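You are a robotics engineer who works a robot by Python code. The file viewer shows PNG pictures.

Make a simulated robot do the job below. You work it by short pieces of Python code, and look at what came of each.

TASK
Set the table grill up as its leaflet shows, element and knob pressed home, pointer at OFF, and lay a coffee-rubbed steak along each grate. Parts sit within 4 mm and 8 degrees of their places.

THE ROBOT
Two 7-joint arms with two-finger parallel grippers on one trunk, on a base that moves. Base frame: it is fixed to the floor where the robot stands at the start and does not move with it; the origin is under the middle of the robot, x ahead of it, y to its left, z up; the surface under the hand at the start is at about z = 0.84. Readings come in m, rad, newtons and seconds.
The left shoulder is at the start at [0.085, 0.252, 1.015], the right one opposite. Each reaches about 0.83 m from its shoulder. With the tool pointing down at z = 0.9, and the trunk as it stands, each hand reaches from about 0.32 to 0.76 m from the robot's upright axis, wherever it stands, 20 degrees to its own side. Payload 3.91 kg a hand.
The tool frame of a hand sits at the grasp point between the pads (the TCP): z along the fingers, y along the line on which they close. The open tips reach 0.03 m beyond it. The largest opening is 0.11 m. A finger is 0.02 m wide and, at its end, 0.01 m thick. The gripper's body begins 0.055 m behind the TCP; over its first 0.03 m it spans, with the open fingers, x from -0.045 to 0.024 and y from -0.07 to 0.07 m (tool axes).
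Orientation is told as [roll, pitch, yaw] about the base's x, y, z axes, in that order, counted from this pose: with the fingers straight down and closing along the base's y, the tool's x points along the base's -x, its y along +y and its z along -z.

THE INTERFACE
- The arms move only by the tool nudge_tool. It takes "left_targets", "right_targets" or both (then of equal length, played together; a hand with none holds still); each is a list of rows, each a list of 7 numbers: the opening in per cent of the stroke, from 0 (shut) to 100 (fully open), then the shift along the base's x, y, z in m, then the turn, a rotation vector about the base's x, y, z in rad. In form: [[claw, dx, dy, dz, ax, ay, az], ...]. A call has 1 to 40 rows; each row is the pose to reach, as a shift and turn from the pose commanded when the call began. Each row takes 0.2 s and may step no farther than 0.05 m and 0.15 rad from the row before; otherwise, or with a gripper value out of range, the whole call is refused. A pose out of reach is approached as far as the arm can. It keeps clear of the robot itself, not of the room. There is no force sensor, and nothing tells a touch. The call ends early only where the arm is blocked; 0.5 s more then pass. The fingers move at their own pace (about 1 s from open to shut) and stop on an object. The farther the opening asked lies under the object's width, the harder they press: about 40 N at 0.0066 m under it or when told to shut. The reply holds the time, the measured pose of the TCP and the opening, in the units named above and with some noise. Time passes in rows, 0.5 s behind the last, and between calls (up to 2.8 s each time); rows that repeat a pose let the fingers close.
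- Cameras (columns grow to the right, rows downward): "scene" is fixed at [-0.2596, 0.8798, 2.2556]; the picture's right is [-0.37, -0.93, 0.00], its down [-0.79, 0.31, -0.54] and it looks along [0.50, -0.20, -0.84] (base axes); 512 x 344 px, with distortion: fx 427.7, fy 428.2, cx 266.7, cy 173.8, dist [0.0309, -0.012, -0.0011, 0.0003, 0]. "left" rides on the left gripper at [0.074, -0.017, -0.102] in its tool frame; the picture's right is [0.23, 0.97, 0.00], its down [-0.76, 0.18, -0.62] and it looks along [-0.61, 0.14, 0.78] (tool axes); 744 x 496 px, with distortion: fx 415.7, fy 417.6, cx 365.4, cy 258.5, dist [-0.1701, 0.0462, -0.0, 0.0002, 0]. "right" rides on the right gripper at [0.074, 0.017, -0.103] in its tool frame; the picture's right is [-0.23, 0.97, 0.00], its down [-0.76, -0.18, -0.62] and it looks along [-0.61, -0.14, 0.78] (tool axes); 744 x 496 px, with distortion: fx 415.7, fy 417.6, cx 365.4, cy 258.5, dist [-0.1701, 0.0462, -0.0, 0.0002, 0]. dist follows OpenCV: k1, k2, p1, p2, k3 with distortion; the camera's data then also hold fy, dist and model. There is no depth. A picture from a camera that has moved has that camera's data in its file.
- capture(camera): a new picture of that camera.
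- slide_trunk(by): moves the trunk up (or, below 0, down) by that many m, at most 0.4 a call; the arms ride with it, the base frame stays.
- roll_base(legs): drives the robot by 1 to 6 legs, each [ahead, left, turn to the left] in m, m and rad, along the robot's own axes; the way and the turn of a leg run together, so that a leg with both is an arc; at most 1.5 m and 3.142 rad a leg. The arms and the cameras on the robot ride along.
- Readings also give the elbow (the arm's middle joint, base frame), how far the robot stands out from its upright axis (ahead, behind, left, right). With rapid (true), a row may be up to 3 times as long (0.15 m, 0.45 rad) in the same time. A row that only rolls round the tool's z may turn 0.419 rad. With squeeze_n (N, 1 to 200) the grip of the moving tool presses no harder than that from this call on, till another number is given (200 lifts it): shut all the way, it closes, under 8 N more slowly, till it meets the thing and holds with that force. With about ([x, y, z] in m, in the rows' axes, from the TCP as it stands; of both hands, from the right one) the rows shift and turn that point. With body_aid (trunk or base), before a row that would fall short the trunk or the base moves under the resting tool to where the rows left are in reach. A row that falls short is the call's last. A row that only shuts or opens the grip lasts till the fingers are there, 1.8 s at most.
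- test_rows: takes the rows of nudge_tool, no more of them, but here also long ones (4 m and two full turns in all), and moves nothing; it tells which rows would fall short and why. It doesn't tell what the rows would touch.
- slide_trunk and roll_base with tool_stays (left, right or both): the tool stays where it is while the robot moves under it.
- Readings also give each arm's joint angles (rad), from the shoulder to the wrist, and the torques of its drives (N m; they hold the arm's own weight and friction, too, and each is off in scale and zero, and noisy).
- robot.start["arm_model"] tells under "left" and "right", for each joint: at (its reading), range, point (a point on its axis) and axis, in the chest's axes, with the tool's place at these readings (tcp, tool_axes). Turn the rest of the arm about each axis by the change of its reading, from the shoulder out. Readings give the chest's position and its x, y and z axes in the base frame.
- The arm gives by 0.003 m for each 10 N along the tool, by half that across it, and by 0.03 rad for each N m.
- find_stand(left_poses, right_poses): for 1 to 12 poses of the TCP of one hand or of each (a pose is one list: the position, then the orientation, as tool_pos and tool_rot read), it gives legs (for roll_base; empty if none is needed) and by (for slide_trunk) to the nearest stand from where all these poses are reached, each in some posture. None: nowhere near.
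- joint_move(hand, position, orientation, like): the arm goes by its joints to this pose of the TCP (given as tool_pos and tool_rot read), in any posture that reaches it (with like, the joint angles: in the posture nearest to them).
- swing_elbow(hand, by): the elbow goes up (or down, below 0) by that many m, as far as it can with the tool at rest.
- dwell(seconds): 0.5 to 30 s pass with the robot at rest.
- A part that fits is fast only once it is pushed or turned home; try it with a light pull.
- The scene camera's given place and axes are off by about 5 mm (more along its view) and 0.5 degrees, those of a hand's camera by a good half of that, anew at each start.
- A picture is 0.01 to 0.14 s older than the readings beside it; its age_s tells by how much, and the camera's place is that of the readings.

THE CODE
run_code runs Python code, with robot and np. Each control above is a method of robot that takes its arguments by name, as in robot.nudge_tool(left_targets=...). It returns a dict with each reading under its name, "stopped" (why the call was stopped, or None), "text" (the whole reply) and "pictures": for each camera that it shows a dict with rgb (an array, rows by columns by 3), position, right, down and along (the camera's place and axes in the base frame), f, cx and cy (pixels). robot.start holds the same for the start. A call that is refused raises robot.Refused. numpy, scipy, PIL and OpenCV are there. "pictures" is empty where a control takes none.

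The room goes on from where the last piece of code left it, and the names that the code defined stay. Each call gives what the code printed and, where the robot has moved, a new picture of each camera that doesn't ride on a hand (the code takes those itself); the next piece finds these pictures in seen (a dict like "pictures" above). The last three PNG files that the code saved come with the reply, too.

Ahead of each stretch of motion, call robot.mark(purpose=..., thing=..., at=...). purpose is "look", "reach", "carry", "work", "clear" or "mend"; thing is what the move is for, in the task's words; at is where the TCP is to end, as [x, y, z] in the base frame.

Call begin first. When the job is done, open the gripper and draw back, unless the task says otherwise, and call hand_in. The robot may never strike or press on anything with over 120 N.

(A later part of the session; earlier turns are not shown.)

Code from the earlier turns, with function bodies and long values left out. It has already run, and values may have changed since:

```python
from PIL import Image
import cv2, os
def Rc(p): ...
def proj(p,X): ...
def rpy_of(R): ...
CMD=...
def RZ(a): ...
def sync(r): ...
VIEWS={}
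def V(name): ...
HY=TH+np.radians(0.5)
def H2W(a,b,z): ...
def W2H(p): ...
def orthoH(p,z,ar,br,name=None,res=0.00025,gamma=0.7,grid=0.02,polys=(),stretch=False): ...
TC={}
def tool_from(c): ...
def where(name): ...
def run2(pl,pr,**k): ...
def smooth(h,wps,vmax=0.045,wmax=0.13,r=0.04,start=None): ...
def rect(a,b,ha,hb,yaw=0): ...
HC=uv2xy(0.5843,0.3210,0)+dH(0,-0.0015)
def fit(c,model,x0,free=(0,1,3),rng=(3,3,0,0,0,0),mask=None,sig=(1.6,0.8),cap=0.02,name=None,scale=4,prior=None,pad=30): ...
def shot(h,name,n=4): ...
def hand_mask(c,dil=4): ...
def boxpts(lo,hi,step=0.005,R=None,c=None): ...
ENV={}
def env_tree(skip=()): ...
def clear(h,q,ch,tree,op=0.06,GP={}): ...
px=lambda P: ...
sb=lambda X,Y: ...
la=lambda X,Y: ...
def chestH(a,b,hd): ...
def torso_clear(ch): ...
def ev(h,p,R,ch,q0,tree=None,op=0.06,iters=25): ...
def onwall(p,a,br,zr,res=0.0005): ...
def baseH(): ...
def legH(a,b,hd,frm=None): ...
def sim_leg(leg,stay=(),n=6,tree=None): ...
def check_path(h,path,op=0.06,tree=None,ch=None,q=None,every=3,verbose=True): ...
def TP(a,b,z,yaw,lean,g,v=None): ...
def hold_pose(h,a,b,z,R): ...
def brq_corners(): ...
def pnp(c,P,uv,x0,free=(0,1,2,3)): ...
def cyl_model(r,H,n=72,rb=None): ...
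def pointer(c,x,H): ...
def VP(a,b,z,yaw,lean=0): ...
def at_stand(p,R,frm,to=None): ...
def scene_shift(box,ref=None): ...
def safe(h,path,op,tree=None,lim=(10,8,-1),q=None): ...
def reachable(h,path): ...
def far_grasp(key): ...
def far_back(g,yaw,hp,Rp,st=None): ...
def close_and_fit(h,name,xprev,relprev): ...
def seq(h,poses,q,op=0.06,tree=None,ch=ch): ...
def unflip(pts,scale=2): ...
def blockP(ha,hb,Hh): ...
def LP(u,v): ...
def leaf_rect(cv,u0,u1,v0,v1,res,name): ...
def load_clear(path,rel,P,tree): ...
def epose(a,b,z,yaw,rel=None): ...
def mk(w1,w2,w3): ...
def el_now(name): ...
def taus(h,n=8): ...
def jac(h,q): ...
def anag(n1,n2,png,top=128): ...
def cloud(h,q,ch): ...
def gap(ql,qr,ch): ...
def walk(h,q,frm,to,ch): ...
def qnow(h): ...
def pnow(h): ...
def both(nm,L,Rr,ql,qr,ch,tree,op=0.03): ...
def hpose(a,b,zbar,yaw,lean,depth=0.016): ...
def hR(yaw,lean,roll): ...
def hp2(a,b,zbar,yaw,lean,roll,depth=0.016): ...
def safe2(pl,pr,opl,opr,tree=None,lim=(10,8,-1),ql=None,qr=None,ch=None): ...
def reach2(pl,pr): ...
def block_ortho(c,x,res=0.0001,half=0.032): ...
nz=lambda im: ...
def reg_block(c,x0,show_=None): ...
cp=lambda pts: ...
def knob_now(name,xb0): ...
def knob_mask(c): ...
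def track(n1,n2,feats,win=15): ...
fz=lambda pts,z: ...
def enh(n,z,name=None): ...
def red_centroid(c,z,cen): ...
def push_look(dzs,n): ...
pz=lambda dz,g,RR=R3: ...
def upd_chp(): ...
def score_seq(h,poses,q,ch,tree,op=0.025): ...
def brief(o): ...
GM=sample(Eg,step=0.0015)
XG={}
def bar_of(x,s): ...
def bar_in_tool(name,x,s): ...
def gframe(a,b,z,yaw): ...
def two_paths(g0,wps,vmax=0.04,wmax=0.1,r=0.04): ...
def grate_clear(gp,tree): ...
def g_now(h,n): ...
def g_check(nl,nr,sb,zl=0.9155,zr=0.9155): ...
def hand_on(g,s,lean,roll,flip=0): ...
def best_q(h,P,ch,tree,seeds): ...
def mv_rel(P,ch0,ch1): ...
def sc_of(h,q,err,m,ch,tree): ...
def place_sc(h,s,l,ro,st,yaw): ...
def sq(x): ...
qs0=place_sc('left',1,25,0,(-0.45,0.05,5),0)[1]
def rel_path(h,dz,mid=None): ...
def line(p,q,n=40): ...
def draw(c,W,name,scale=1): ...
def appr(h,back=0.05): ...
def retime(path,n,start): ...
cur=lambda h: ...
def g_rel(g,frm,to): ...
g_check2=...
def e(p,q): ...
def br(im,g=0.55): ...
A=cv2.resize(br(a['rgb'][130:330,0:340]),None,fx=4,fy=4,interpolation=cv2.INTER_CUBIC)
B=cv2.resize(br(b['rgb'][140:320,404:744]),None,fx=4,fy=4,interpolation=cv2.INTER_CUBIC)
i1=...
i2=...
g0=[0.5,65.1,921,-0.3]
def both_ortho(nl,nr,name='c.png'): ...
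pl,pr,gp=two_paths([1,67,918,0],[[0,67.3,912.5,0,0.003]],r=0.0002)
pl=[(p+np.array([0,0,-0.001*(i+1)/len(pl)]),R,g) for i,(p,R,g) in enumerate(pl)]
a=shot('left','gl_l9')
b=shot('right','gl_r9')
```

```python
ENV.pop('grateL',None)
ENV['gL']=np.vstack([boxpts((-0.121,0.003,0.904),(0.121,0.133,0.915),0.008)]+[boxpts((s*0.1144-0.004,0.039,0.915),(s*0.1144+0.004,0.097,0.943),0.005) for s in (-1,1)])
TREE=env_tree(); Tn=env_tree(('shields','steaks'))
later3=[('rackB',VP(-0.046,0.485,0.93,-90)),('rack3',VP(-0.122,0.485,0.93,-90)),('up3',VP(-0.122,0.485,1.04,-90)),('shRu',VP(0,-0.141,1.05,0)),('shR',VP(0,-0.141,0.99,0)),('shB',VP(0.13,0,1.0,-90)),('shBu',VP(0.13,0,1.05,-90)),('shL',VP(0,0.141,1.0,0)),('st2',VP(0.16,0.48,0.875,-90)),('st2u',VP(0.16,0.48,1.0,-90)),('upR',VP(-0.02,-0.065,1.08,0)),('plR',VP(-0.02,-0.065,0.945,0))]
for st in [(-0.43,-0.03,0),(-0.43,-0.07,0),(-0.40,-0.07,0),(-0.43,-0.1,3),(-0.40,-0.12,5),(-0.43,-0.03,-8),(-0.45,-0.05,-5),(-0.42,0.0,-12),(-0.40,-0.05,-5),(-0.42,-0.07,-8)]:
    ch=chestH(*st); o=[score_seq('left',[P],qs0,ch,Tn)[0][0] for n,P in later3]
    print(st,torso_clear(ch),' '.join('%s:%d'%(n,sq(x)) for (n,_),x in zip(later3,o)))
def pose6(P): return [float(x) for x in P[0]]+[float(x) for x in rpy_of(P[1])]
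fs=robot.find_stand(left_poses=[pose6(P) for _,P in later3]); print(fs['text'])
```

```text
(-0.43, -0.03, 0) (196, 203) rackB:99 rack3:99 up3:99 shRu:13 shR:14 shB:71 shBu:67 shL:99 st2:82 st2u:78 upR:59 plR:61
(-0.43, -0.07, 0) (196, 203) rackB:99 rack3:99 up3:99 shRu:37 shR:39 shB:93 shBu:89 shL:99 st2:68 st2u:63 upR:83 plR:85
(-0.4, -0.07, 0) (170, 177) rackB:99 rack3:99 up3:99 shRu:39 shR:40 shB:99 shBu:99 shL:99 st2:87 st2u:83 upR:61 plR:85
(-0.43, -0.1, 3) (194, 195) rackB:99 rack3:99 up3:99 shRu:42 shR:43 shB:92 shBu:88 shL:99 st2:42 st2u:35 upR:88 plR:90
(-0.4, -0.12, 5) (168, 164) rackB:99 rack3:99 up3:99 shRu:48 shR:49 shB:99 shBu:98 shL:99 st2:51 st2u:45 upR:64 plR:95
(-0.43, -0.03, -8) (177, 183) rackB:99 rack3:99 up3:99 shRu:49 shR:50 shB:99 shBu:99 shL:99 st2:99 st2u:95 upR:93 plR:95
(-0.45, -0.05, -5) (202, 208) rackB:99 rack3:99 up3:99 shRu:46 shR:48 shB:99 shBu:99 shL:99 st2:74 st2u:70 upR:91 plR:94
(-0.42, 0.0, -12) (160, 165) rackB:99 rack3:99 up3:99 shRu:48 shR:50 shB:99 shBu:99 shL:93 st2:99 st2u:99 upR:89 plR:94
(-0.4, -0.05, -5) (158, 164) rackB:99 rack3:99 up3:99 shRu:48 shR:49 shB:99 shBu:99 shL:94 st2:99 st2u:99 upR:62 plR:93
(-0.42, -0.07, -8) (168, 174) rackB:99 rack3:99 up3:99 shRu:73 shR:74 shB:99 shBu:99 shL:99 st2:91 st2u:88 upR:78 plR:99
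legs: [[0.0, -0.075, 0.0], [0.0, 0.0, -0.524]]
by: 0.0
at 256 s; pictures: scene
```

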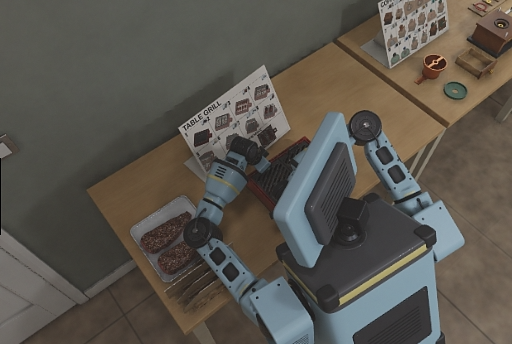

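```python
print({k:(v if np.size(v)<10 else np.shape(v)) for k,v in V('gl_r9').items()})
```

```text
{'position': array([0.3163, 0.6282, 1.0063]), 'right': array([0.9943, 0.0999, 0.0385]), 'down': array([ 0.0071, -0.4203,  0.9073]), 'along': array([ 0.1068, -0.9019, -0.4186]), 'f': 415.7, 'cx': 365.4, 'cy': 258.5, 'fy': 417.6, 'dist': array([-0.1701,  0.0462, -0.    ,  0.0002,  0.    ]), 'model': 'radial', 'age_s': 0.039, 'rgb': (496, 744, 3), 'hand': 'right', 'tp': array([0.3299, 0.5184, 0.9493]), 'tR': array([[-0.2981,  0.9511,  0.0806],
       [ 0.846 ,  0.3024, -0.4392],
       [-0.4422, -0.0627, -0.8947]]), 'op': 0.0074}
at 256 s; pictures: none, as the robot has not moved
```

```python
FST=(-0.42,-0.04,-8.3); chF=chestH(*FST)
def vcam(h,p,R,op):
    c=dict(V('gl_r9' if h=='right' else 'gl_l9')); t,M=TC[h]; c['position']=p+R@t; Q=M@R.T; c['right'],c['down'],c['along']=Q; c['op']=op; return c
c0=vcam('right',*tool_from(V('gl_r9')),0.11); print(np.round(c0['along'],3),np.round(V('gl_r9')['along'],3)); MR=hand_mask(c0)
def visible(c,W,M):
    cc=(W-c['position'])@Rc(c).T; uv=proj(c,W); ok=(cc[:,2]>0)&((cc[:,0]**2+cc[:,1]**2)<cc[:,2]**2*1.8)&(uv[:,0]>10)&(uv[:,0]<733)&(uv[:,1]>10)&(uv[:,1]<485)
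    ij=np.clip(np.round(uv),0,[743,495]).astype(int); return ok&~M[ij[:,1],ij[:,0]]
TG=np.array([H2W(a,b,z) for a,b in ((-0.119,-0.141),(0,-0.141),(0.119,-0.141),(0.13,-0.133),(0.13,0),(0.13,0.133),(0.119,0.141),(0,0.141),(-0.119,0.141)) for z in (0.915,0.93,0.995)])
wt=np.tile([1,1,0.5],9); rng=np.random.default_rng(0); res=[]
for i in range(6000):
    a,b,z,yaw,lean,roll=rng.uniform([-0.16,-0.42,1.0,20,-5,-25],[0.05,-0.26,1.2,70,40,25])
    R=hR(yaw,lean,roll); p=H2W(a,b,z); c=vcam('right',p,R,0.11); v=visible(c,TG,MR)
    res.append(((v*wt).sum()-8*np.linalg.norm(TG-c['position'],axis=1).mean(),v.sum(),a,b,z,yaw,lean,roll))
res.sort(reverse=True)
qL=score_seq('left',[VP(0,-0.141,1.0,0)],qs0,chF,Tn)[1]; qL2=score_seq('left',[VP(0,-0.141,1.06,-30)],qs0,chF,Tn)[1]
for x in res[:25]:
    P=(H2W(*x[2:5]),hR(*x[5:])); o,q=score_seq('right',[P],qnow('right'),chF,TREE,op=0.11)
    print(np.round(x,2),brief(o),'gap',gap(qL,q,chF),gap(qL2,q,chF))
```

```text
[ 0.107 -0.902 -0.419] [ 0.107 -0.902 -0.419]
[18.45 27.   -0.12 -0.28  1.12 42.18 25.33 23.83] e0 q1 1.12 q3 2.29..2.29 m0.22 A261 B259 F178 S76 gap 60 102
[18.11 27.   -0.12 -0.33  1.12 65.71 38.78 15.57] e0 q1 0.89 q3 2.21..2.21 m0.03 A181 B292 F207 S123 gap 118 145
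[18.08 26.   -0.11 -0.31  1.04 40.11 39.1  16.47] e5 q1 1.53 q3 2.49..2.49 m0.02 A252 B207 F154 S123 gap 110 136
[18.05 27.   -0.06 -0.35  1.16 67.73 35.33 18.72] e19 q1 0.79 q3 1.91..1.91 m0.02 A140 B318 F233 S172 gap 127 124
[17.98 27.   -0.11 -0.33  1.17 68.17 27.51  5.75] e11 q1 0.88 q3 2.11..2.11 m0.02 A178 B327 F242 S118 gap 119 136
[17.98 27.   -0.15 -0.29  1.18 58.26 28.6  13.06] e0 q1 0.99 q3 2.21..2.21 m0.22 A219 B332 F247 S67 gap 111 132
[17.97 27.   -0.12 -0.34  1.15 68.48 33.51 12.54] e1 q1 0.88 q3 2.13..2.13 m0.02 A136 B315 F230 S131 gap 130 150
[17.93 26.   -0.12 -0.28  1.12 55.65 32.66 16.7 ] e0 q1 1.02 q3 2.29..2.29 m0.22 A244 B266 F181 S83 gap 64 102
[17.92 27.   -0.15 -0.35  1.12 63.74 33.12 14.86] e0 q1 0.99 q3 2.26..2.26 m0.05 A237 B293 F223 S113 gap 146 177
[17.92 26.   -0.09 -0.32  1.07 55.84 37.8  12.86] e2 q1 0.98 q3 2.30..2.30 m0.02 A203 B247 F171 S130 gap 108 132
[17.87 27.   -0.12 -0.35  1.17 64.53 30.75 17.93] e0 q1 0.97 q3 2.06..2.06 m0.06 A167 B327 F245 S136 gap 138 158
[17.85 27.   -0.11 -0.4   1.08 69.2  36.61  5.45] e212 q1 1.49 q3 2.16..2.16 m0.02 A261 B247 F226 S182 gap 174 189
[17.84 27.   -0.14 -0.32  1.2  65.79 26.18  4.16] e0 q1 0.95 q3 2.13..2.13 m0.08 A232 B356 F271 S78 gap 131 140
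[17.68 27.   -0.16 -0.35  1.18 55.33 34.24 18.99] e0 q1 1.12 q3 2.18..2.18 m0.19 A261 B352 F272 S123 gap 154 180
[17.66 26.   -0.13 -0.33  1.11 60.88 39.8  12.3 ] e0 q1 0.94 q3 2.33..2.33 m0.09 A221 B286 F203 S100 gap 112 146
[17.65 27.   -0.14 -0.36  1.18 57.72 32.83 23.84] e0 q1 1.06 q3 2.06..2.06 m0.11 A261 B352 F272 S142 gap 162 181
[17.58 26.   -0.14 -0.3   1.17 36.61 27.36 24.11] e0 q1 1.19 q3 2.28..2.28 m0.24 A261 B318 F236 S87 gap 97 127
[17.53 26.   -0.09 -0.36  1.12 57.22 35.27 21.17] e0 q1 0.98 q3 2.06..2.06 m0.02 A194 B291 F223 S169 gap 138 153
[17.53 26.   -0.04 -0.39  1.09 62.49 37.35 24.55] e56 q1 0.79 q3 1.85..1.85 m0.02 A77 B254 F219 S226 gap 147 143
[17.51 26.   -0.03 -0.38  1.13 63.07 32.93 13.29] e75 q1 0.80 q3 1.83..1.83 m0.02 A126 B309 F236 S216 gap 134 125
[17.51 27.   -0.14 -0.4   1.16 67.83 34.64 11.97] e47 q1 0.98 q3 2.04..2.04 m0.02 A261 B342 F281 S173 gap 179 196
[17.5  26.   -0.04 -0.36  1.15 69.05 28.75 20.56] e67 q1 0.80 q3 1.74..1.74 m0.02 A161 B320 F235 S203 gap 122 113
[17.5  26.   -0.07 -0.36  1.15 52.25 23.03 18.16] e0 q1 1.03 q3 1.94..1.94 m0.03 A261 B320 F244 S176 gap 138 142
[17.49 27.   -0.1  -0.41  1.18 68.18 39.72 17.69] e56 q1 0.92 q3 1.85..1.85 m0.02 A140 B350 F293 S204 gap 191 185
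[17.49 26.   -0.15 -0.29  1.2  37.9  25.11 18.02] e0 q1 1.05 q3 2.21..2.21 m0.30 A261 B345 F261 S62 gap 108 124
at 256 s; pictures: none, as the robot has not moved
```

```python
PARK=(H2W(-0.12,-0.31,1.13),hR(42,27,22)); print(visible(vcam('right',*PARK,0.11),TG,MR).astype(int))
chn=chestH(*baseH())
TRV={'right':mv_rel(PARK,chF,chn),'left':mv_rel(VP(-0.046,0.485,1.02,-90),chF,chn)}
for h in TRV: print(h,np.round(W2H(TRV[h][0]),3))
def rel_path(h,dz,mid,g):
    p,R=CMD[h]['p']+np.array([0,0,dz]),CMD[h]['R']
    w=[(p-R[:,2]*0.035,R,26,0.02),(p-R[:,2]*0.05+np.array([0,0,0.02]),R,26,0.03)]+mid+[(TRV[h][0],TRV[h][1],g)]
    return [(p,R,26)],smooth(h,w,start=dict(p=p,R=R,g=26),r=0.03,wmax=0.14)
ol,pl=rel_path('left',0.002,[],20); orr,pr=rel_path('right',0.002,[(H2W(-0.08,0.0,1.09),hR(-25,10,10),100)],100)
print(len(pl),len(pr)); T5=env_tree(('gL',))
safe2(ol+pl[:4],orr+pr[:4],0.03,0.03,tree=T5); safe2(pl[3:],pr[3:],0.03,0.11,ql=safe2.q['left'],qr=safe2.q['right']); print(reach2(ol+pl,orr+pr))
qe=safe2.q; print(np.round(qe['left'],2),np.round(qe['right'],2))
leg=legH(*FST); print(leg); f=baseH()
for s in np.linspace(0,1,5):
    p=f+(np.array(FST)-f)*s; ch=chestH(*p); print(np.round(p,3),torso_clear(ch),[ (lambda c:(c['arm'],c['body'],c['fing']))(clear(h,qe[h],ch,TREE,0.11)) for h in qe])
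```

```text
[1 1 1 1 1 1 1 1 1 1 1 1 1 1 1 1 1 1 1 1 1 1 1 0 1 1 1]
right [-0.16  -0.097  1.13 ]
left [-0.087  0.698  1.02 ]
17 20
safe gap 78
   left {'arm': (55, 'shields', 0), 'body': (74, 'housing', 0), 'fing': (4, 'housing', 0), 'self': 220, 'm': 0.44, 'err': 0}
   right {'arm': (120, 'housing', 0), 'body': (68, 'housing', 0), 'fing': (4, 'housing', 0), 'self': 79, 'm': 0.23, 'err': 0}
safe gap 95
   left {'arm': (108, 'shields', 0), 'body': (130, 'shields', 4), 'fing': (51, 'shields', 8), 'self': 199, 'm': 0.17, 'err': 0}
   right {'arm': (176, 'gL', 0), 'body': (125, 'gL', 0), 'fing': (68, 'gL', 0), 'self': 37, 'm': 0.21, 'err': 0}
True
[ 1.46  2.   -0.83  1.97  1.86 -1.61 -1.36] [ 2.06  1.23 -0.84  2.26 -0.88  1.54 -2.72]
[0.07066787987255355, -0.20468007092846444, -0.0007030625565500642]
[-0.46   0.173 -8.26 ] (205, 209) [((198, 'shields'), (142, 'shields'), (86, 'shields')), ((260, 'housing'), (219, 'gR'), (137, 'gR'))]
[-0.45  0.12 -8.27] (208, 200) [((187, 'shields'), (138, 'shields'), (55, 'shields')), ((252, 'housing'), (241, 'block'), (159, 'gR'))]
[-0.44   0.066 -8.28 ] (192, 191) [((185, 'shields'), (138, 'shields'), (53, 'shields')), ((246, 'housing'), (247, 'block'), (166, 'block'))]
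[-0.43   0.013 -8.29 ] (177, 183) [((186, 'shields'), (138, 'shields'), (53, 'shields')), ((249, 'housing'), (263, 'block'), (179, 'block'))]
[-0.42 -0.04 -8.3 ] (168, 174) [((178, 'housing'), (138, 'shields'), (53, 'shields')), ((261, 'housing'), (287, 'block'), (206, 'block'))]
at 256 s; pictures: scene
```

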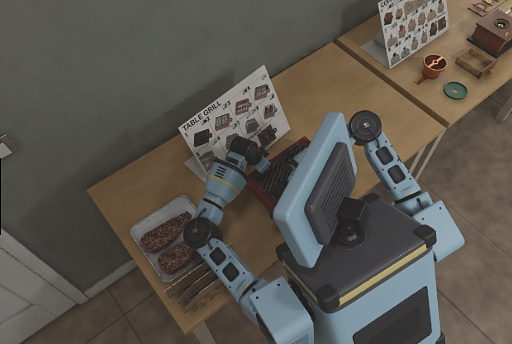

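```python
orr,pr=rel_path('right',0.002,[(H2W(-0.055,-0.02,1.09),hR(-25,10,10),100)],100)
ok=safe2(ol+pl,orr+pr,0.03,0.05,tree=T5) and reach2(ol+pl,orr+pr)
if ok:
    robot.mark(purpose='clear',thing='left grate',at=[float(x) for x in pl[3][0]])
    r=run2(ol*3+pl[:4],orr*3+pr[:4])
    a=shot('left','gl_l10'); b=shot('right','gl_r10'); both_ortho('gl_l10','gl_r10','b.png')
    for n in ('gl_l10','gl_r10'):
        print(n,[np.round(fit(V(n),GM,[0,bb,915,0],free=(0,1,2,3),rng=(2,2,0,0,0,0)),1)[:4] for bb in (68,-66)])
    robot.mark(purpose='reach',thing='back shield',at=[float(x) for x in H2W(-0.046,0.485,0.93)])
    n=max(len(pl),len(pr))-4
    r=run2(retime(pl[4:],n,cur('left')),retime(pr[4:],n,cur('right')))
    a=shot('left','rk0',8); b=shot('right','pk0')
    Image.fromarray(np.hstack([br(a['rgb'],0.7),br(b['rgb'],0.7)])).save('a.png')
```

```text
safe gap 78
   left {'arm': (55, 'shields', 0), 'body': (74, 'housing', 0), 'fing': (4, 'housing', 0), 'self': 199, 'm': 0.17, 'err': 0}
   right {'arm': (120, 'housing', 0), 'body': (68, 'housing', 0), 'fing': (6, 'housing', 0), 'self': 54, 'm': 0.23, 'err': 0}
left pos [0.5076 0.6494 1.0164] rpy [ 0.    -0.403 -1.263] w 0.0226 err mm [-2.   0.4  0.7] deg [ 0.14 -0.26 -0.11]
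   q [ 2.002  0.429 -1.166  1.552  1.609 -1.553 -0.319] tau [18.52 -0.6   8.39  0.84  0.29  0.32 -0.11]
right pos [0.3372 0.528  1.0235] rpy [-0.064 -0.416 -1.096] w 0.1098 err mm [0.2 0.2 0.5] deg [ 0.11  0.04 -0.24]
   q [ 2.594  0.129 -1.728  1.92  -1.133  1.754 -0.166] tau [14.85  2.74  6.9  -2.52 -0.06  0.09 -0.09]
gl_l10 [array([ -0.4,  69.6, 914.6,  -0.3]), array([ -2. , -63.6, 915.4,   0.6])]
gl_r10 [array([ -0. ,  70.5, 915. ,  -0.3]), array([ -1.1, -63.2, 915.2,   0.1])]
left pos [0.1622 1.1189 1.0201] rpy [ 0.004  0.    -1.252] w 0.0226 err mm [-0.7  1.5  0.1] deg [ 0.07 -0.22  0.23]
   q [ 1.847  1.904 -1.045  1.969  1.763 -1.803 -1.312] tau [ 1.49  3.53  7.94 -0.12  0.02 -0.14 -0.05]
right pos [0.337  0.3396 1.1317] rpy [ 0.423 -0.439  0.856] w 0.1098 err mm [-1.8  1.   1.7] deg [ 0.1  -0.28 -0.25]
   q [ 2.332  1.279 -1.124  2.257 -0.833  1.466 -2.77 ] tau [ 8.93 -2.26  6.06 -2.55  0.02 -0.69 -0.1 ]
at 262 s; pictures: scene, b.png, a.png
```

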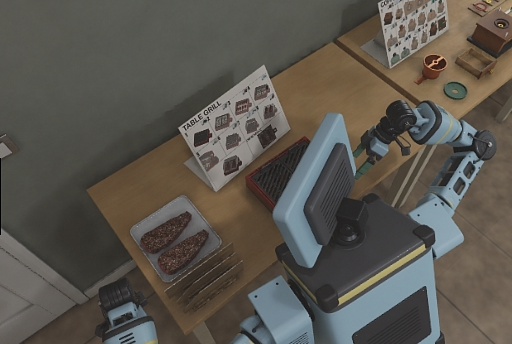

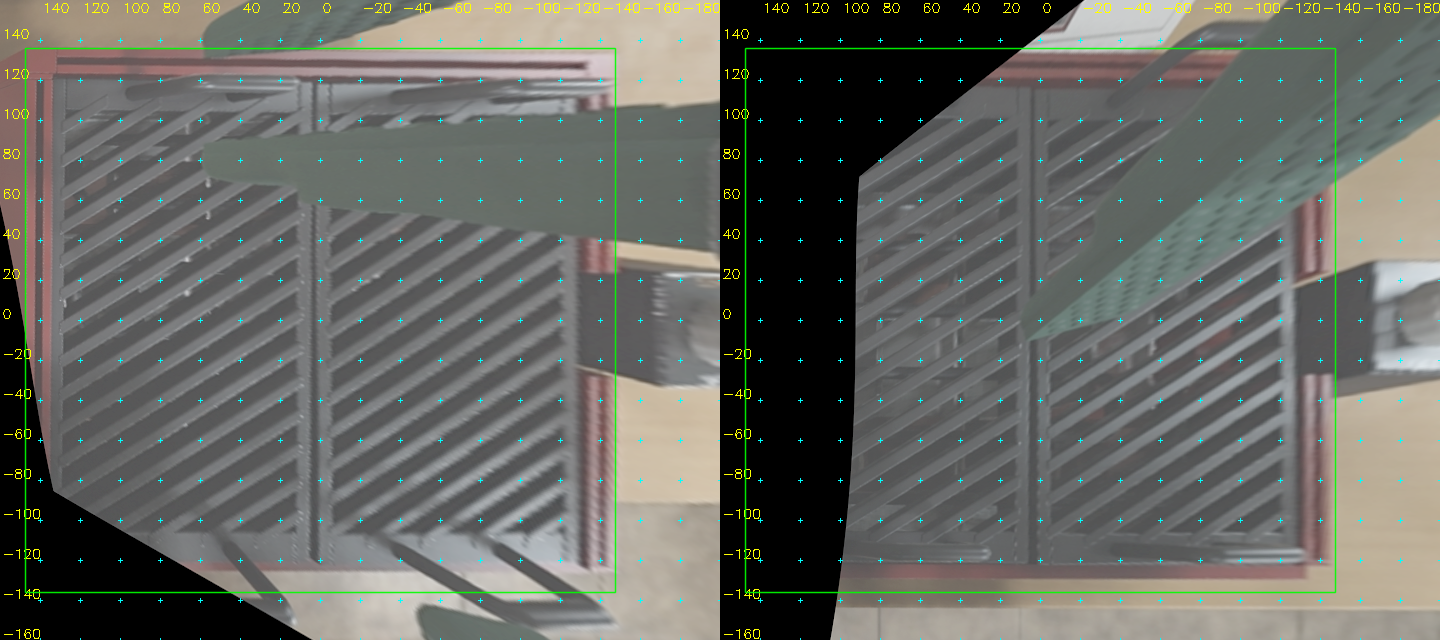

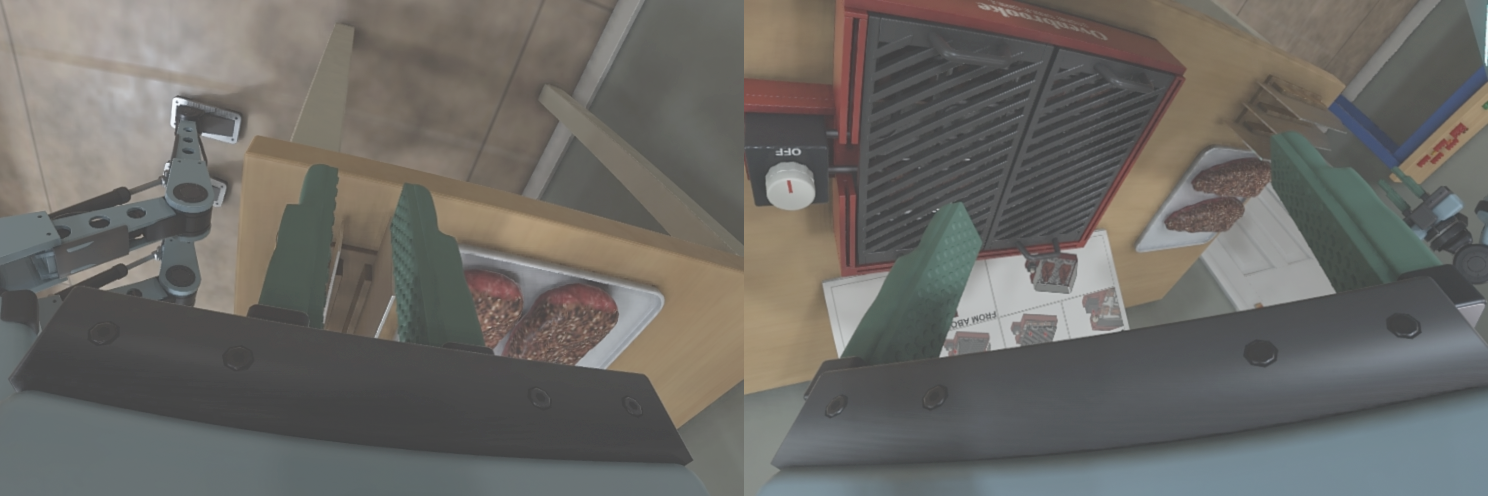

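```python
b=shot('right','pk0',10); print(np.round(W2H(V('pk0')['position'])*1000,1))
i1=orthoH(V('pk0'),0.915,(-0.135,0.14),(-0.155,-0.115),None,res=0.0002,grid=0.005,gamma=0.55)
i2=orthoH(V('pk0'),0.915,(-0.135,0.14),(-0.02,0.02),None,res=0.0002,grid=0.005,gamma=0.55)
i3=orthoH(V('pk0'),0.915,(-0.135,0.14),(0.115,0.155),None,res=0.0002,grid=0.005,gamma=0.55)
def prof(n,z,a0,a1,b0,b1,res=0.0001):
    im=orthoH(V(n),z,(a0,a1),(b0,b1),None,res=res,grid=0,gamma=1).astype(float); return np.arange(b1,b0,-res)*1000,im.mean(0)
import matplotlib; matplotlib.use('Agg'); import matplotlib.pyplot as plt
fig,ax=plt.subplots(4,3,figsize=(15,11))
for i,(n,a0,a1) in enumerate((('pk0',-0.12,-0.108),('pk0',0.108,0.119),('gl_l10',0.108,0.119),('gl_r10',-0.12,-0.108))):
    for j,(b0,b1) in enumerate(((0.12,0.152),(-0.016,0.016),(-0.152,-0.12))):
        x,y=prof(n,0.915,a0,a1,b0,b1)
        for k,c in enumerate('rgb'): ax[i,j].plot(x[:len(y)],y[:len(x),k],c)
        ax[i,j].set_title('%s a%d'%(n,a0*1000)); ax[i,j].grid(True,'both'); ax[i,j].minorticks_on(); ax[i,j].invert_xaxis()
plt.tight_layout(); plt.savefig('a.png',dpi=95); plt.close()
orthoH(V('pk0'),0.915,(-0.145,0.145),(-0.16,0.16),'b.png',res=0.0003,grid=0.02,gamma=0.55);
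```

```text
[-236.7 -174.  1189.7]
Traceback (most recent call last):
  File "code195", line 8, in <module>
    import matplotlib; matplotlib.use('Agg'); import matplotlib.pyplot as plt
    ^^^^^^^^^^^^^^^^^
ModuleNotFoundError: No module named 'matplotlib'
at 262 s; pictures: none, as the robot has not moved
```

```python
def plot1(x,y,title,W=480,Hh=240):
    im=np.full((Hh,W,3),255,np.uint8); n=min(len(x),len(y)); x=x[:n]; y=y[:n]; X=(x[0]-x)/(x[0]-x[-1])*(W-1); lo,hi=y.min(),y.max()
    for t in range(int(np.ceil(min(x[0],x[-1]))),int(max(x[0],x[-1]))+1):
        u=int(round((x[0]-t)/(x[0]-x[-1])*(W-1))); cv2.line(im,(u,0),(u,Hh),(170,170,170) if t%5==0 else (230,230,230),1)
        if t%5==0: cv2.putText(im,str(t),(u-12,Hh-4),0,0.4,(0,0,0),1)
    for k,c in enumerate(((255,0,0),(0,160,0),(0,0,255))):
        cv2.polylines(im,[np.round(np.c_[X,(Hh-25)*(1-(y[:,k]-lo)/(hi-lo+1e-6))+8]*16).astype(np.int32)],False,c,1,cv2.LINE_AA,4)
    cv2.putText(im,title,(4,14),0,0.5,(0,0,0),1); im[:,-1]=0; im[-1]=0; return im
rows=[]
for n,a0,a1 in (('pk0',-0.119,-0.108),('pk0',0.108,0.119),('gl_l10',0.108,0.119),('gl_r10',-0.119,-0.108)):
    rows.append(np.hstack([plot1(*prof(n,0.915,a0,a1,b0,b1),'%s a%d'%(n,a0*1000)) for b0,b1 in ((0.12,0.152),(-0.016,0.016),(-0.152,-0.12))]))
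Image.fromarray(np.vstack(rows)).save('a.png')
orthoH(V('pk0'),0.915,(-0.145,0.145),(-0.16,0.16),'b.png',res=0.0003,grid=0.02,gamma=0.55);
```

```text
at 262 s; pictures: a.png, b.png
```

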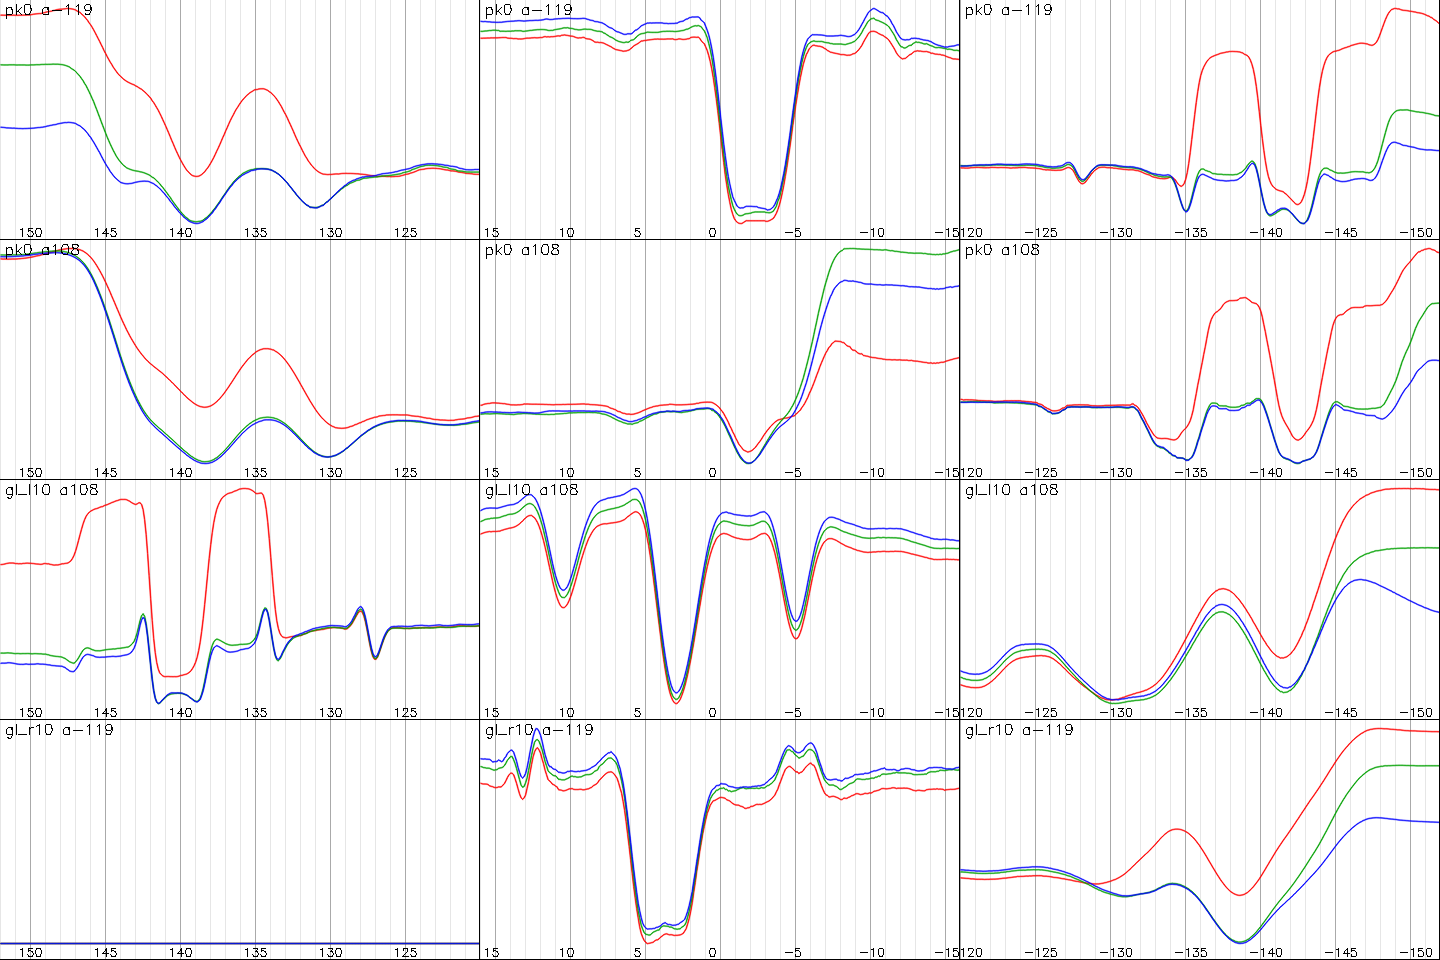

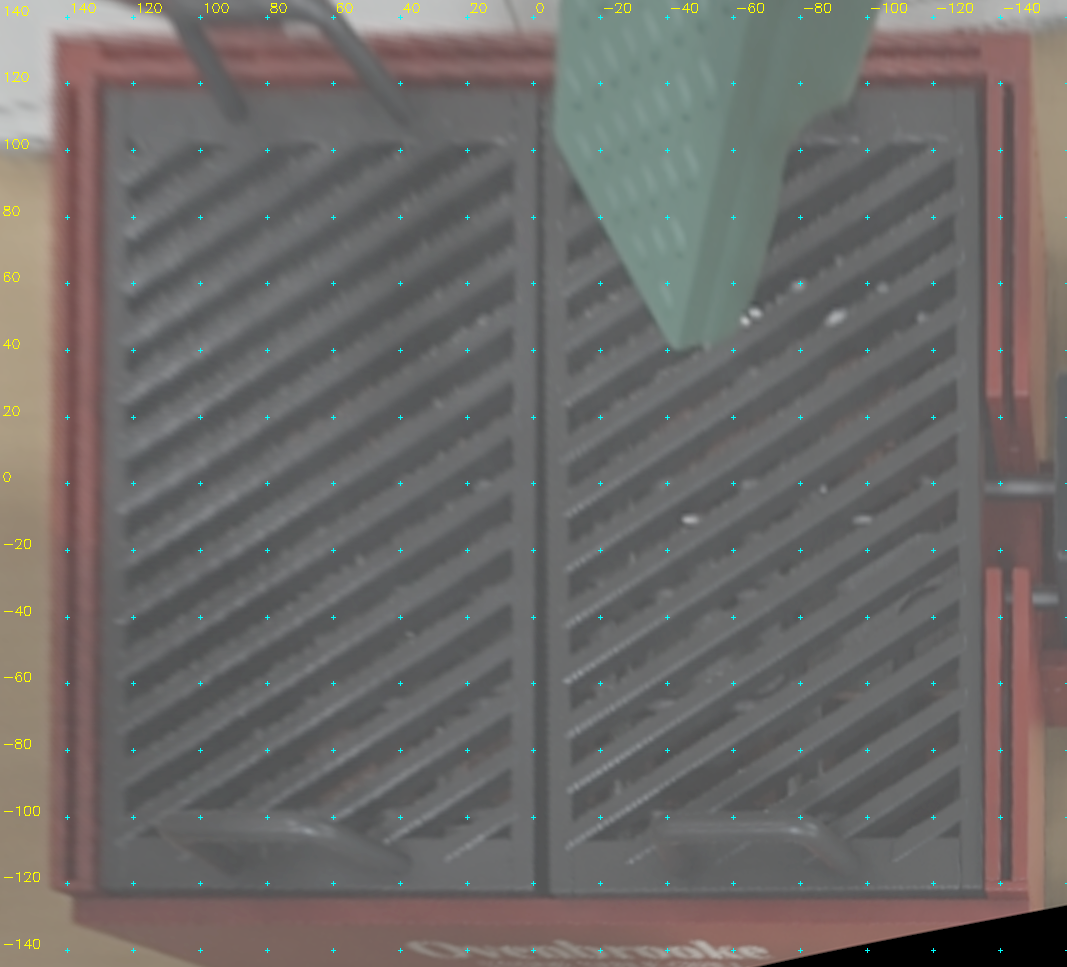

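```python
r=robot.roll_base(legs=[legH(*FST)]); print(r.get('stopped')); sync(r); upd_chp(); print(baseH())
a=shot('left','rk1',8); b=shot('right','pk1',8); where('rk1')
Image.fromarray(cv2.resize(br(a['rgb'],0.7),None,fx=2,fy=2,interpolation=cv2.INTER_CUBIC)).save('a.png')
Image.fromarray(cv2.resize(br(b['rgb'],0.7),None,fx=2,fy=2,interpolation=cv2.INTER_CUBIC)).save('b.png')
print(list(VIEWS.keys()))
```

```text
None
{'x': 0.052560632483171346, 'z': 1.1077, 'p': 0.522098314253915}
[-0.4188 -0.036  -8.4889]
rk1 tool(cam) H [ -45.4  488.1 1021.3] rpy [  0.14  -0.01 -89.97] minus reading [-0.4 -0.3  0.9] minus cmd [-0.4 -0.3  0.9]
['L0', 'R0', 'LA', 'L1', 'R1', 'L2', 'L3', 'L4', 'R2', 'L5', 'L6', 'R3', 'R4', 'R5', 'R6', 'R7', 'Rb1', 'Rp1', 'Rq1', 'RB2', 'Rp2', 'Rq2', 'RB3', 'Rp3', 'Rq3', 'RB4', 'Rp4', 'Rq4', 'S0', 'S1', 'S2', 'R8', 'S3', 'tmp', 'L7', 'R9', 'L8', 'LB5', 'Lp5', 'Lq5', 'LB6', 'LB6c', 'Lp6', 'Lq6', 'LK', 'LKc', 'R10', 'RB7', 'RB7c', 'Rp7', 'b7c', 'b8h', 'b8g', 'b8a', 'b8b', 'b8c', 'sock', 'elh', 'elg', 'S4', 'ell', 'eh1', 'eh2', 'eh3', 'eh4', 'eh5', 'k1', 'g1', 'k2', 'k3', 'k4', 'k5', 'k6', 'k7', 'k8', 'k8m', 'k9', 'k10', 'k11', 'k12', 'k13', 'k14', 'k15', 'k16', 'k17', 'k18', 'k19', 'k20', 'k21', 'k22', 'k23', 'k24', 'k25', 'k26', 'k27', 'k28', 'k29', 'g2', 'S5', 'S6', 'gl1', 'gr1', 'gl2', 'gr2', 'gl3', 'gr3', 'gl4', 'gr4', 'gl5', 'gr5', 'gl6', 'gr6', 's_now', 'gr_l9', 'gr_r9', 'tr_l', 'tr_r', 'gl_l0', 'gl_r0', 'gl_l1', 'gl_r1', 'gl_l2', 'gl_r2', 'gl_l3', 'gl_r3', 'gl_l4', 'gl_r4', 'gl_l5', 'gl_r5', 'gl_l6', 'gl_r6', 'gl_l7', 'gl_r7', 'gl_l8', 'gl_r8', 'gl_l9', 'gl_r9', 'gl_l10', 'gl_r10', 'rk0', 'pk0', 'rk1', 'pk1']
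at 264 s; pictures: scene, a.png, b.png
```

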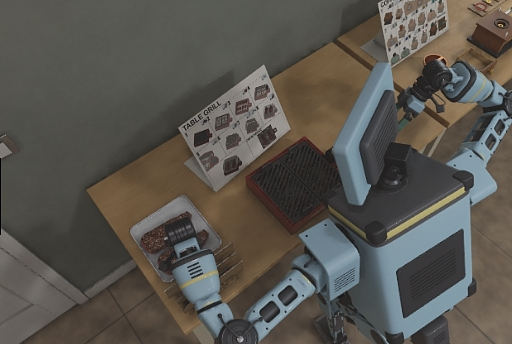

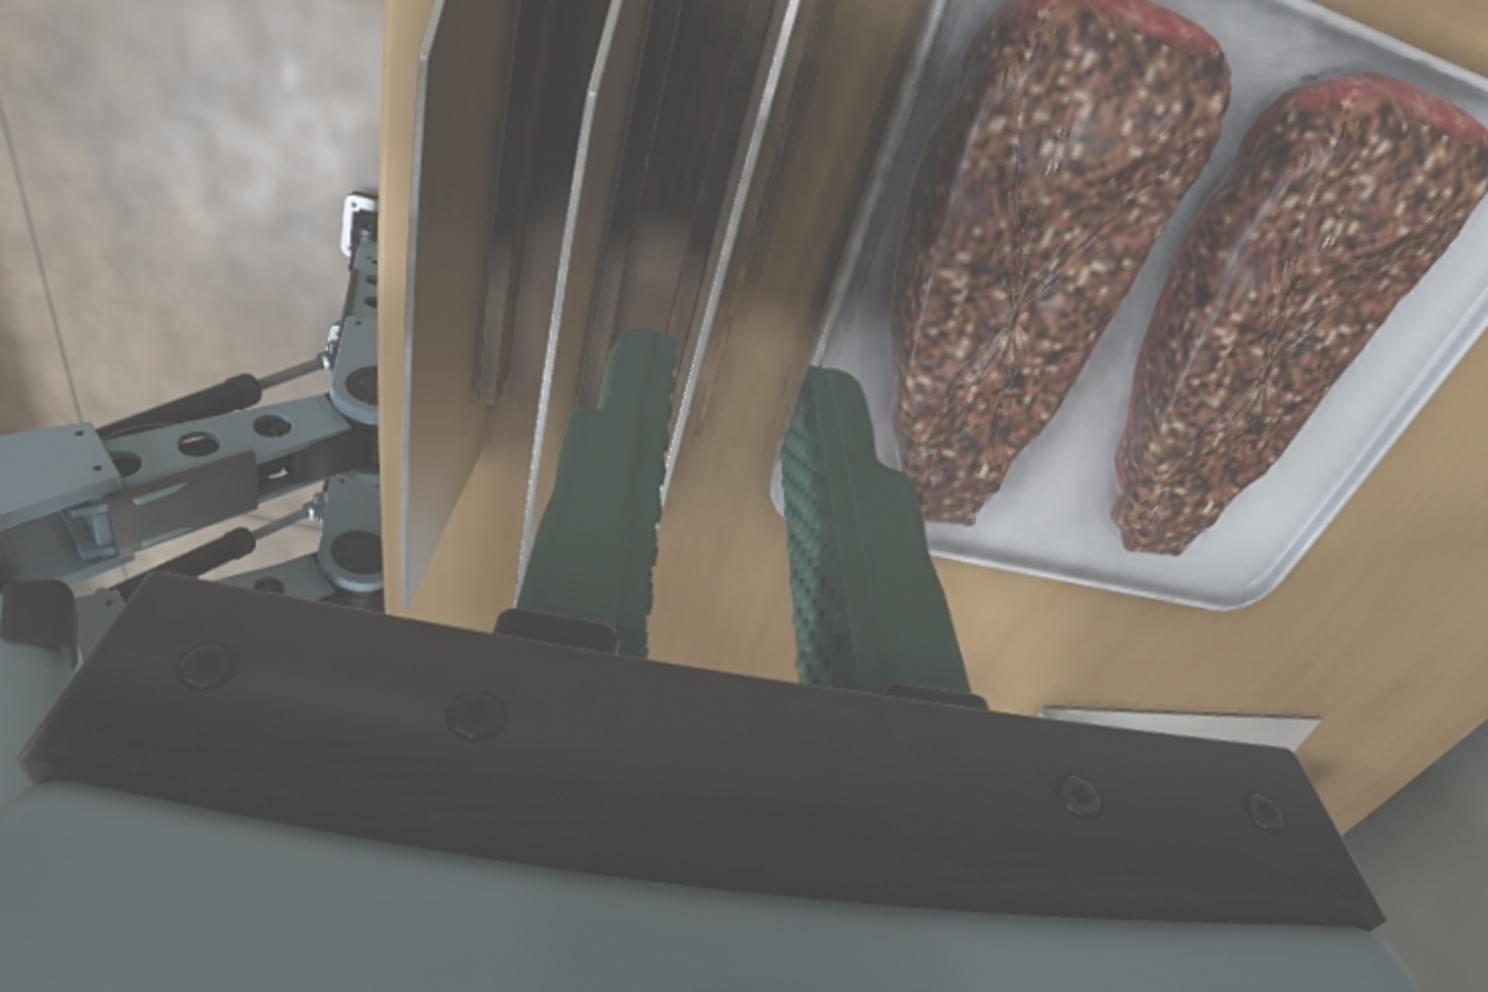

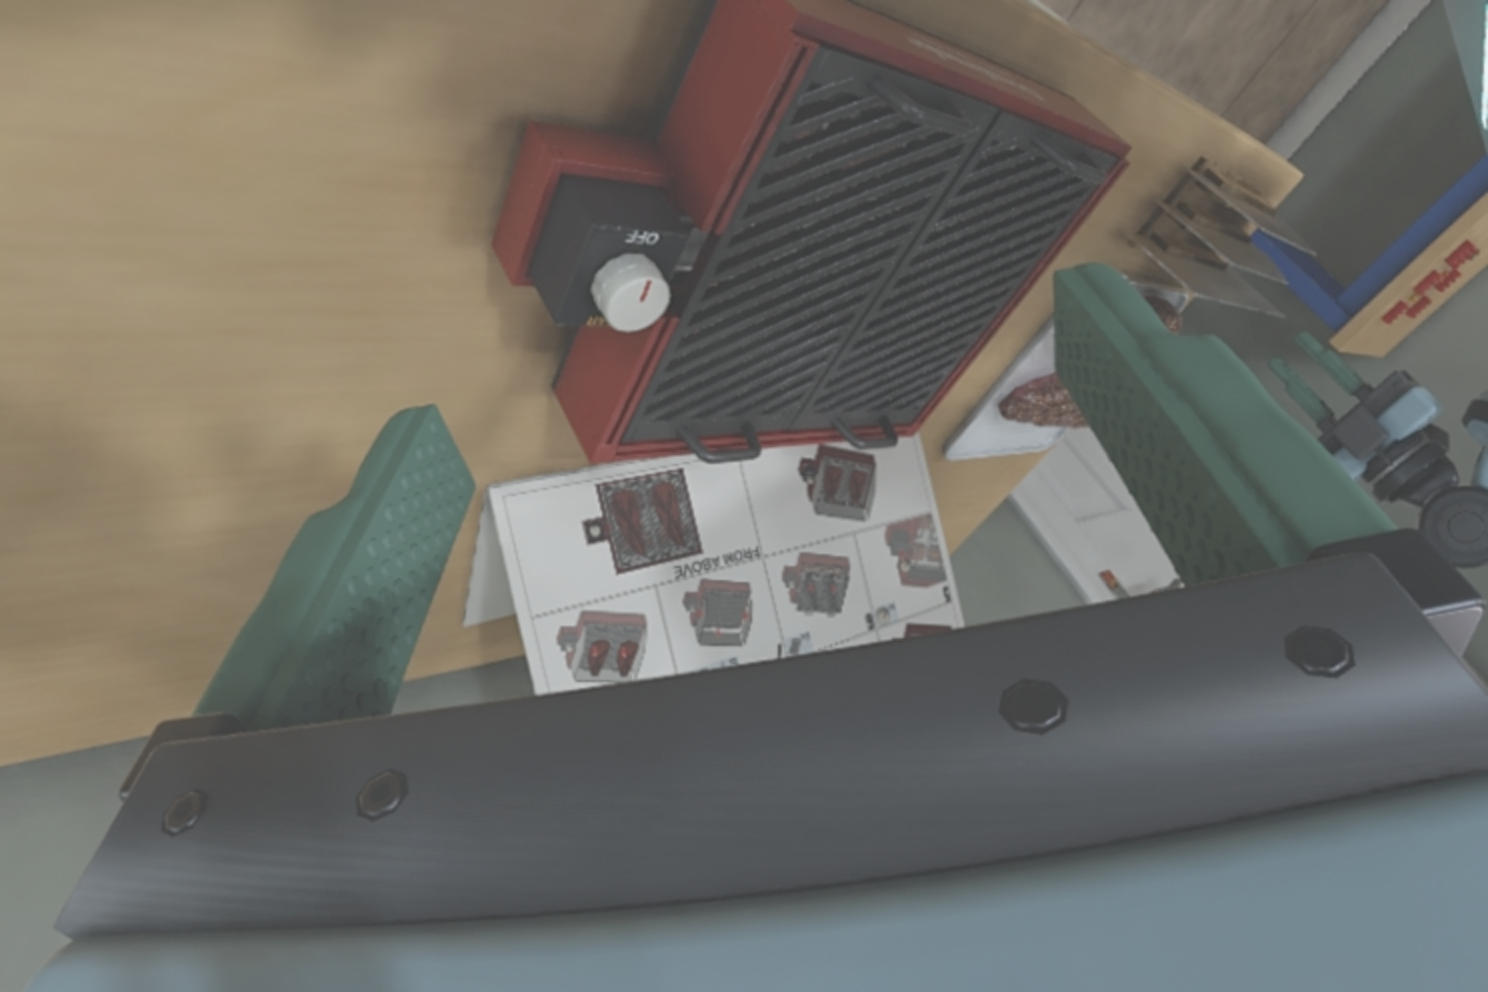

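```python
orthoH(V('rk1'),0.933,(-0.14,-0.02),(0.33,0.57),'a.png',res=0.00016,grid=0.01,gamma=0.7)
def orthoP(p,o,u,v,ur,vr,res=0.0003,grid=0.02,gamma=0.7,polys=()):
    """plane o+u*s+v*t (H coordinates, m); picture right = +u, up = +v"""
    S,T=np.meshgrid(np.arange(ur[0],ur[1],res),np.arange(vr[1],vr[0],-res)); Q=np.array(o)+S.reshape(-1,1)*np.array(u)+T.reshape(-1,1)*np.array(v)
    P=HC+Q@RZ(HY).T; uv=proj(p,P).astype(np.float32); c=(P-p['position'])@Rc(p).T
    uv[(c[:,2]<=0)|((c[:,0]**2+c[:,1]**2)>c[:,2]**2*2.2)]=-100
    im=np.ascontiguousarray(br(cv2.remap(p['rgb'],uv[:,0].reshape(S.shape),uv[:,1].reshape(S.shape),cv2.INTER_CUBIC),gamma))
    if grid:
        for t in np.arange(np.ceil(vr[0]/grid-1e-9)*grid,vr[1],grid):
            r_=int(round((vr[1]-t)/res)); cv2.putText(im,'%d'%round(t*1000),(2,r_-2),0,0.4,(255,255,0),1)
            for s in np.arange(np.ceil(ur[0]/grid-1e-9)*grid,ur[1],grid): cv2.drawMarker(im,(int(round((s-ur[0])/res)),r_),(0,255,255),cv2.MARKER_CROSS,5,1)
        for s in np.arange(np.ceil(ur[0]/grid-1e-9)*grid,ur[1],grid): cv2.putText(im,'%d'%round(s*1000),(int(round((s-ur[0])/res))+2,12),0,0.4,(255,255,0),1)
    for pl_ in polys:
        q=np.array([[(s-ur[0])/res,(vr[1]-t)/res] for s,t in pl_]); cv2.polylines(im,[np.round(q*16).astype(np.int32)],True,(0,255,0),1,cv2.LINE_AA,4)
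    return im
RK=np.array([H2W(a_,b_,z_) for a_ in (-0.046,-0.122) for b_ in (0.352,0.617) for z_ in (0.85,0.93)])
for n in VIEWS:
    c=V(n)
    if c['hand']=='scene': continue
    v=visible(c,RK,hand_mask(c))
    if v.sum()>=3: print(n,v.astype(int),np.round(W2H(c['position'])*1000))
```

```text
pk0 [1 1 0 0 1 1 1 1] [-237. -174. 1190.]
pk1 [1 1 1 1 1 1 1 1] [-198. -384. 1191.]
at 264 s; pictures: a.png
```

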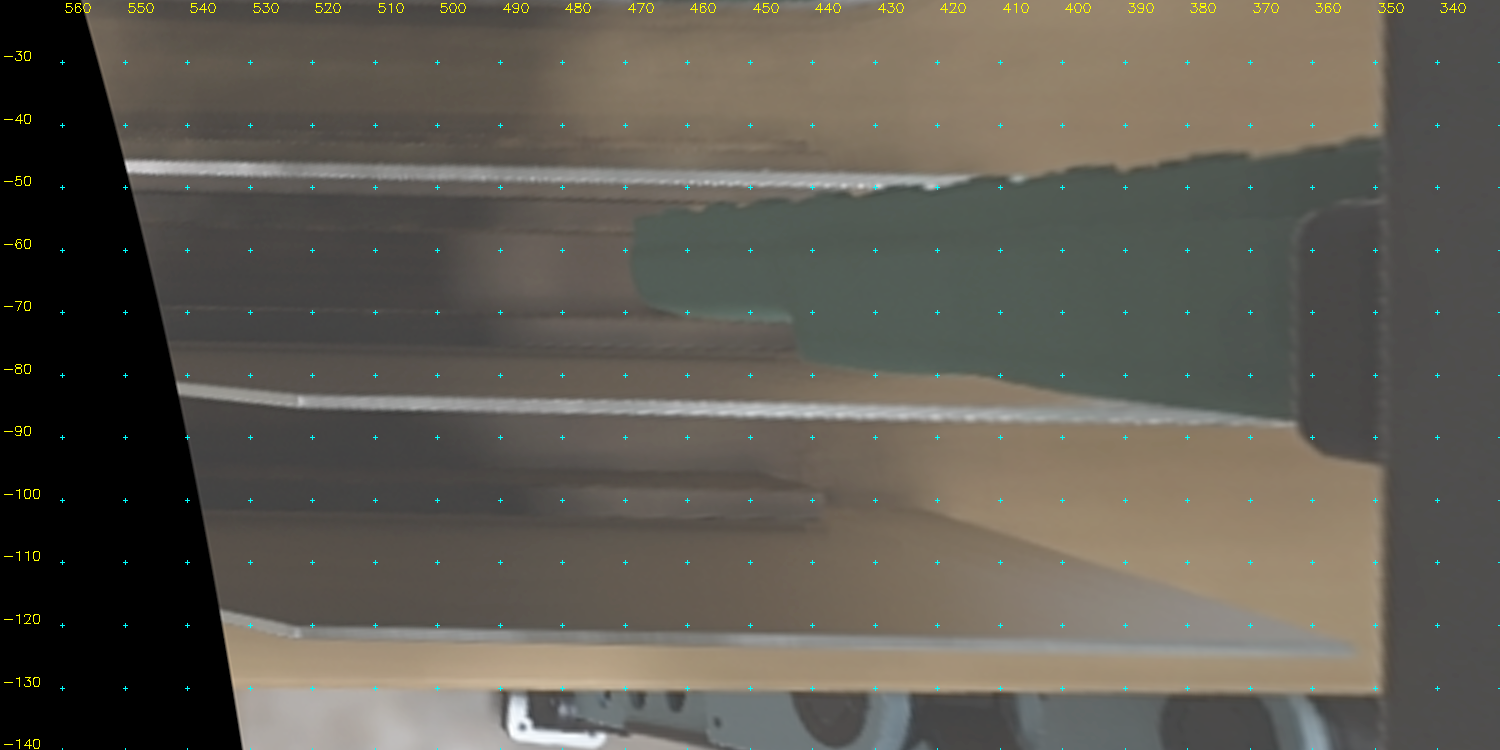

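```python
s=shot('scene','S7',8)
u=np.array([np.sin(np.radians(1.08)),np.cos(np.radians(1.08)),0])
def shield_view(n,a485,**k): return orthoP(V(n),np.array([a485,0.485,0])-u*0.485,u,(0,0,1),(0.33,0.64),(0.82,0.96),res=0.00042,grid=0.02,**k)
Image.fromarray(np.vstack([np.hstack([shield_view(n,a_) for a_ in (-0.1218,-0.048)]) for n in ('rk1','rk0','pk0','pk1')])).save('a.png')
Image.fromarray(np.vstack([np.hstack([shield_view(n,a_) for a_ in (-0.1218,-0.048)]) for n in ('s_now','S5','S0')])).save('b.png')
```

```text
at 264 s; pictures: a.png, b.png
```

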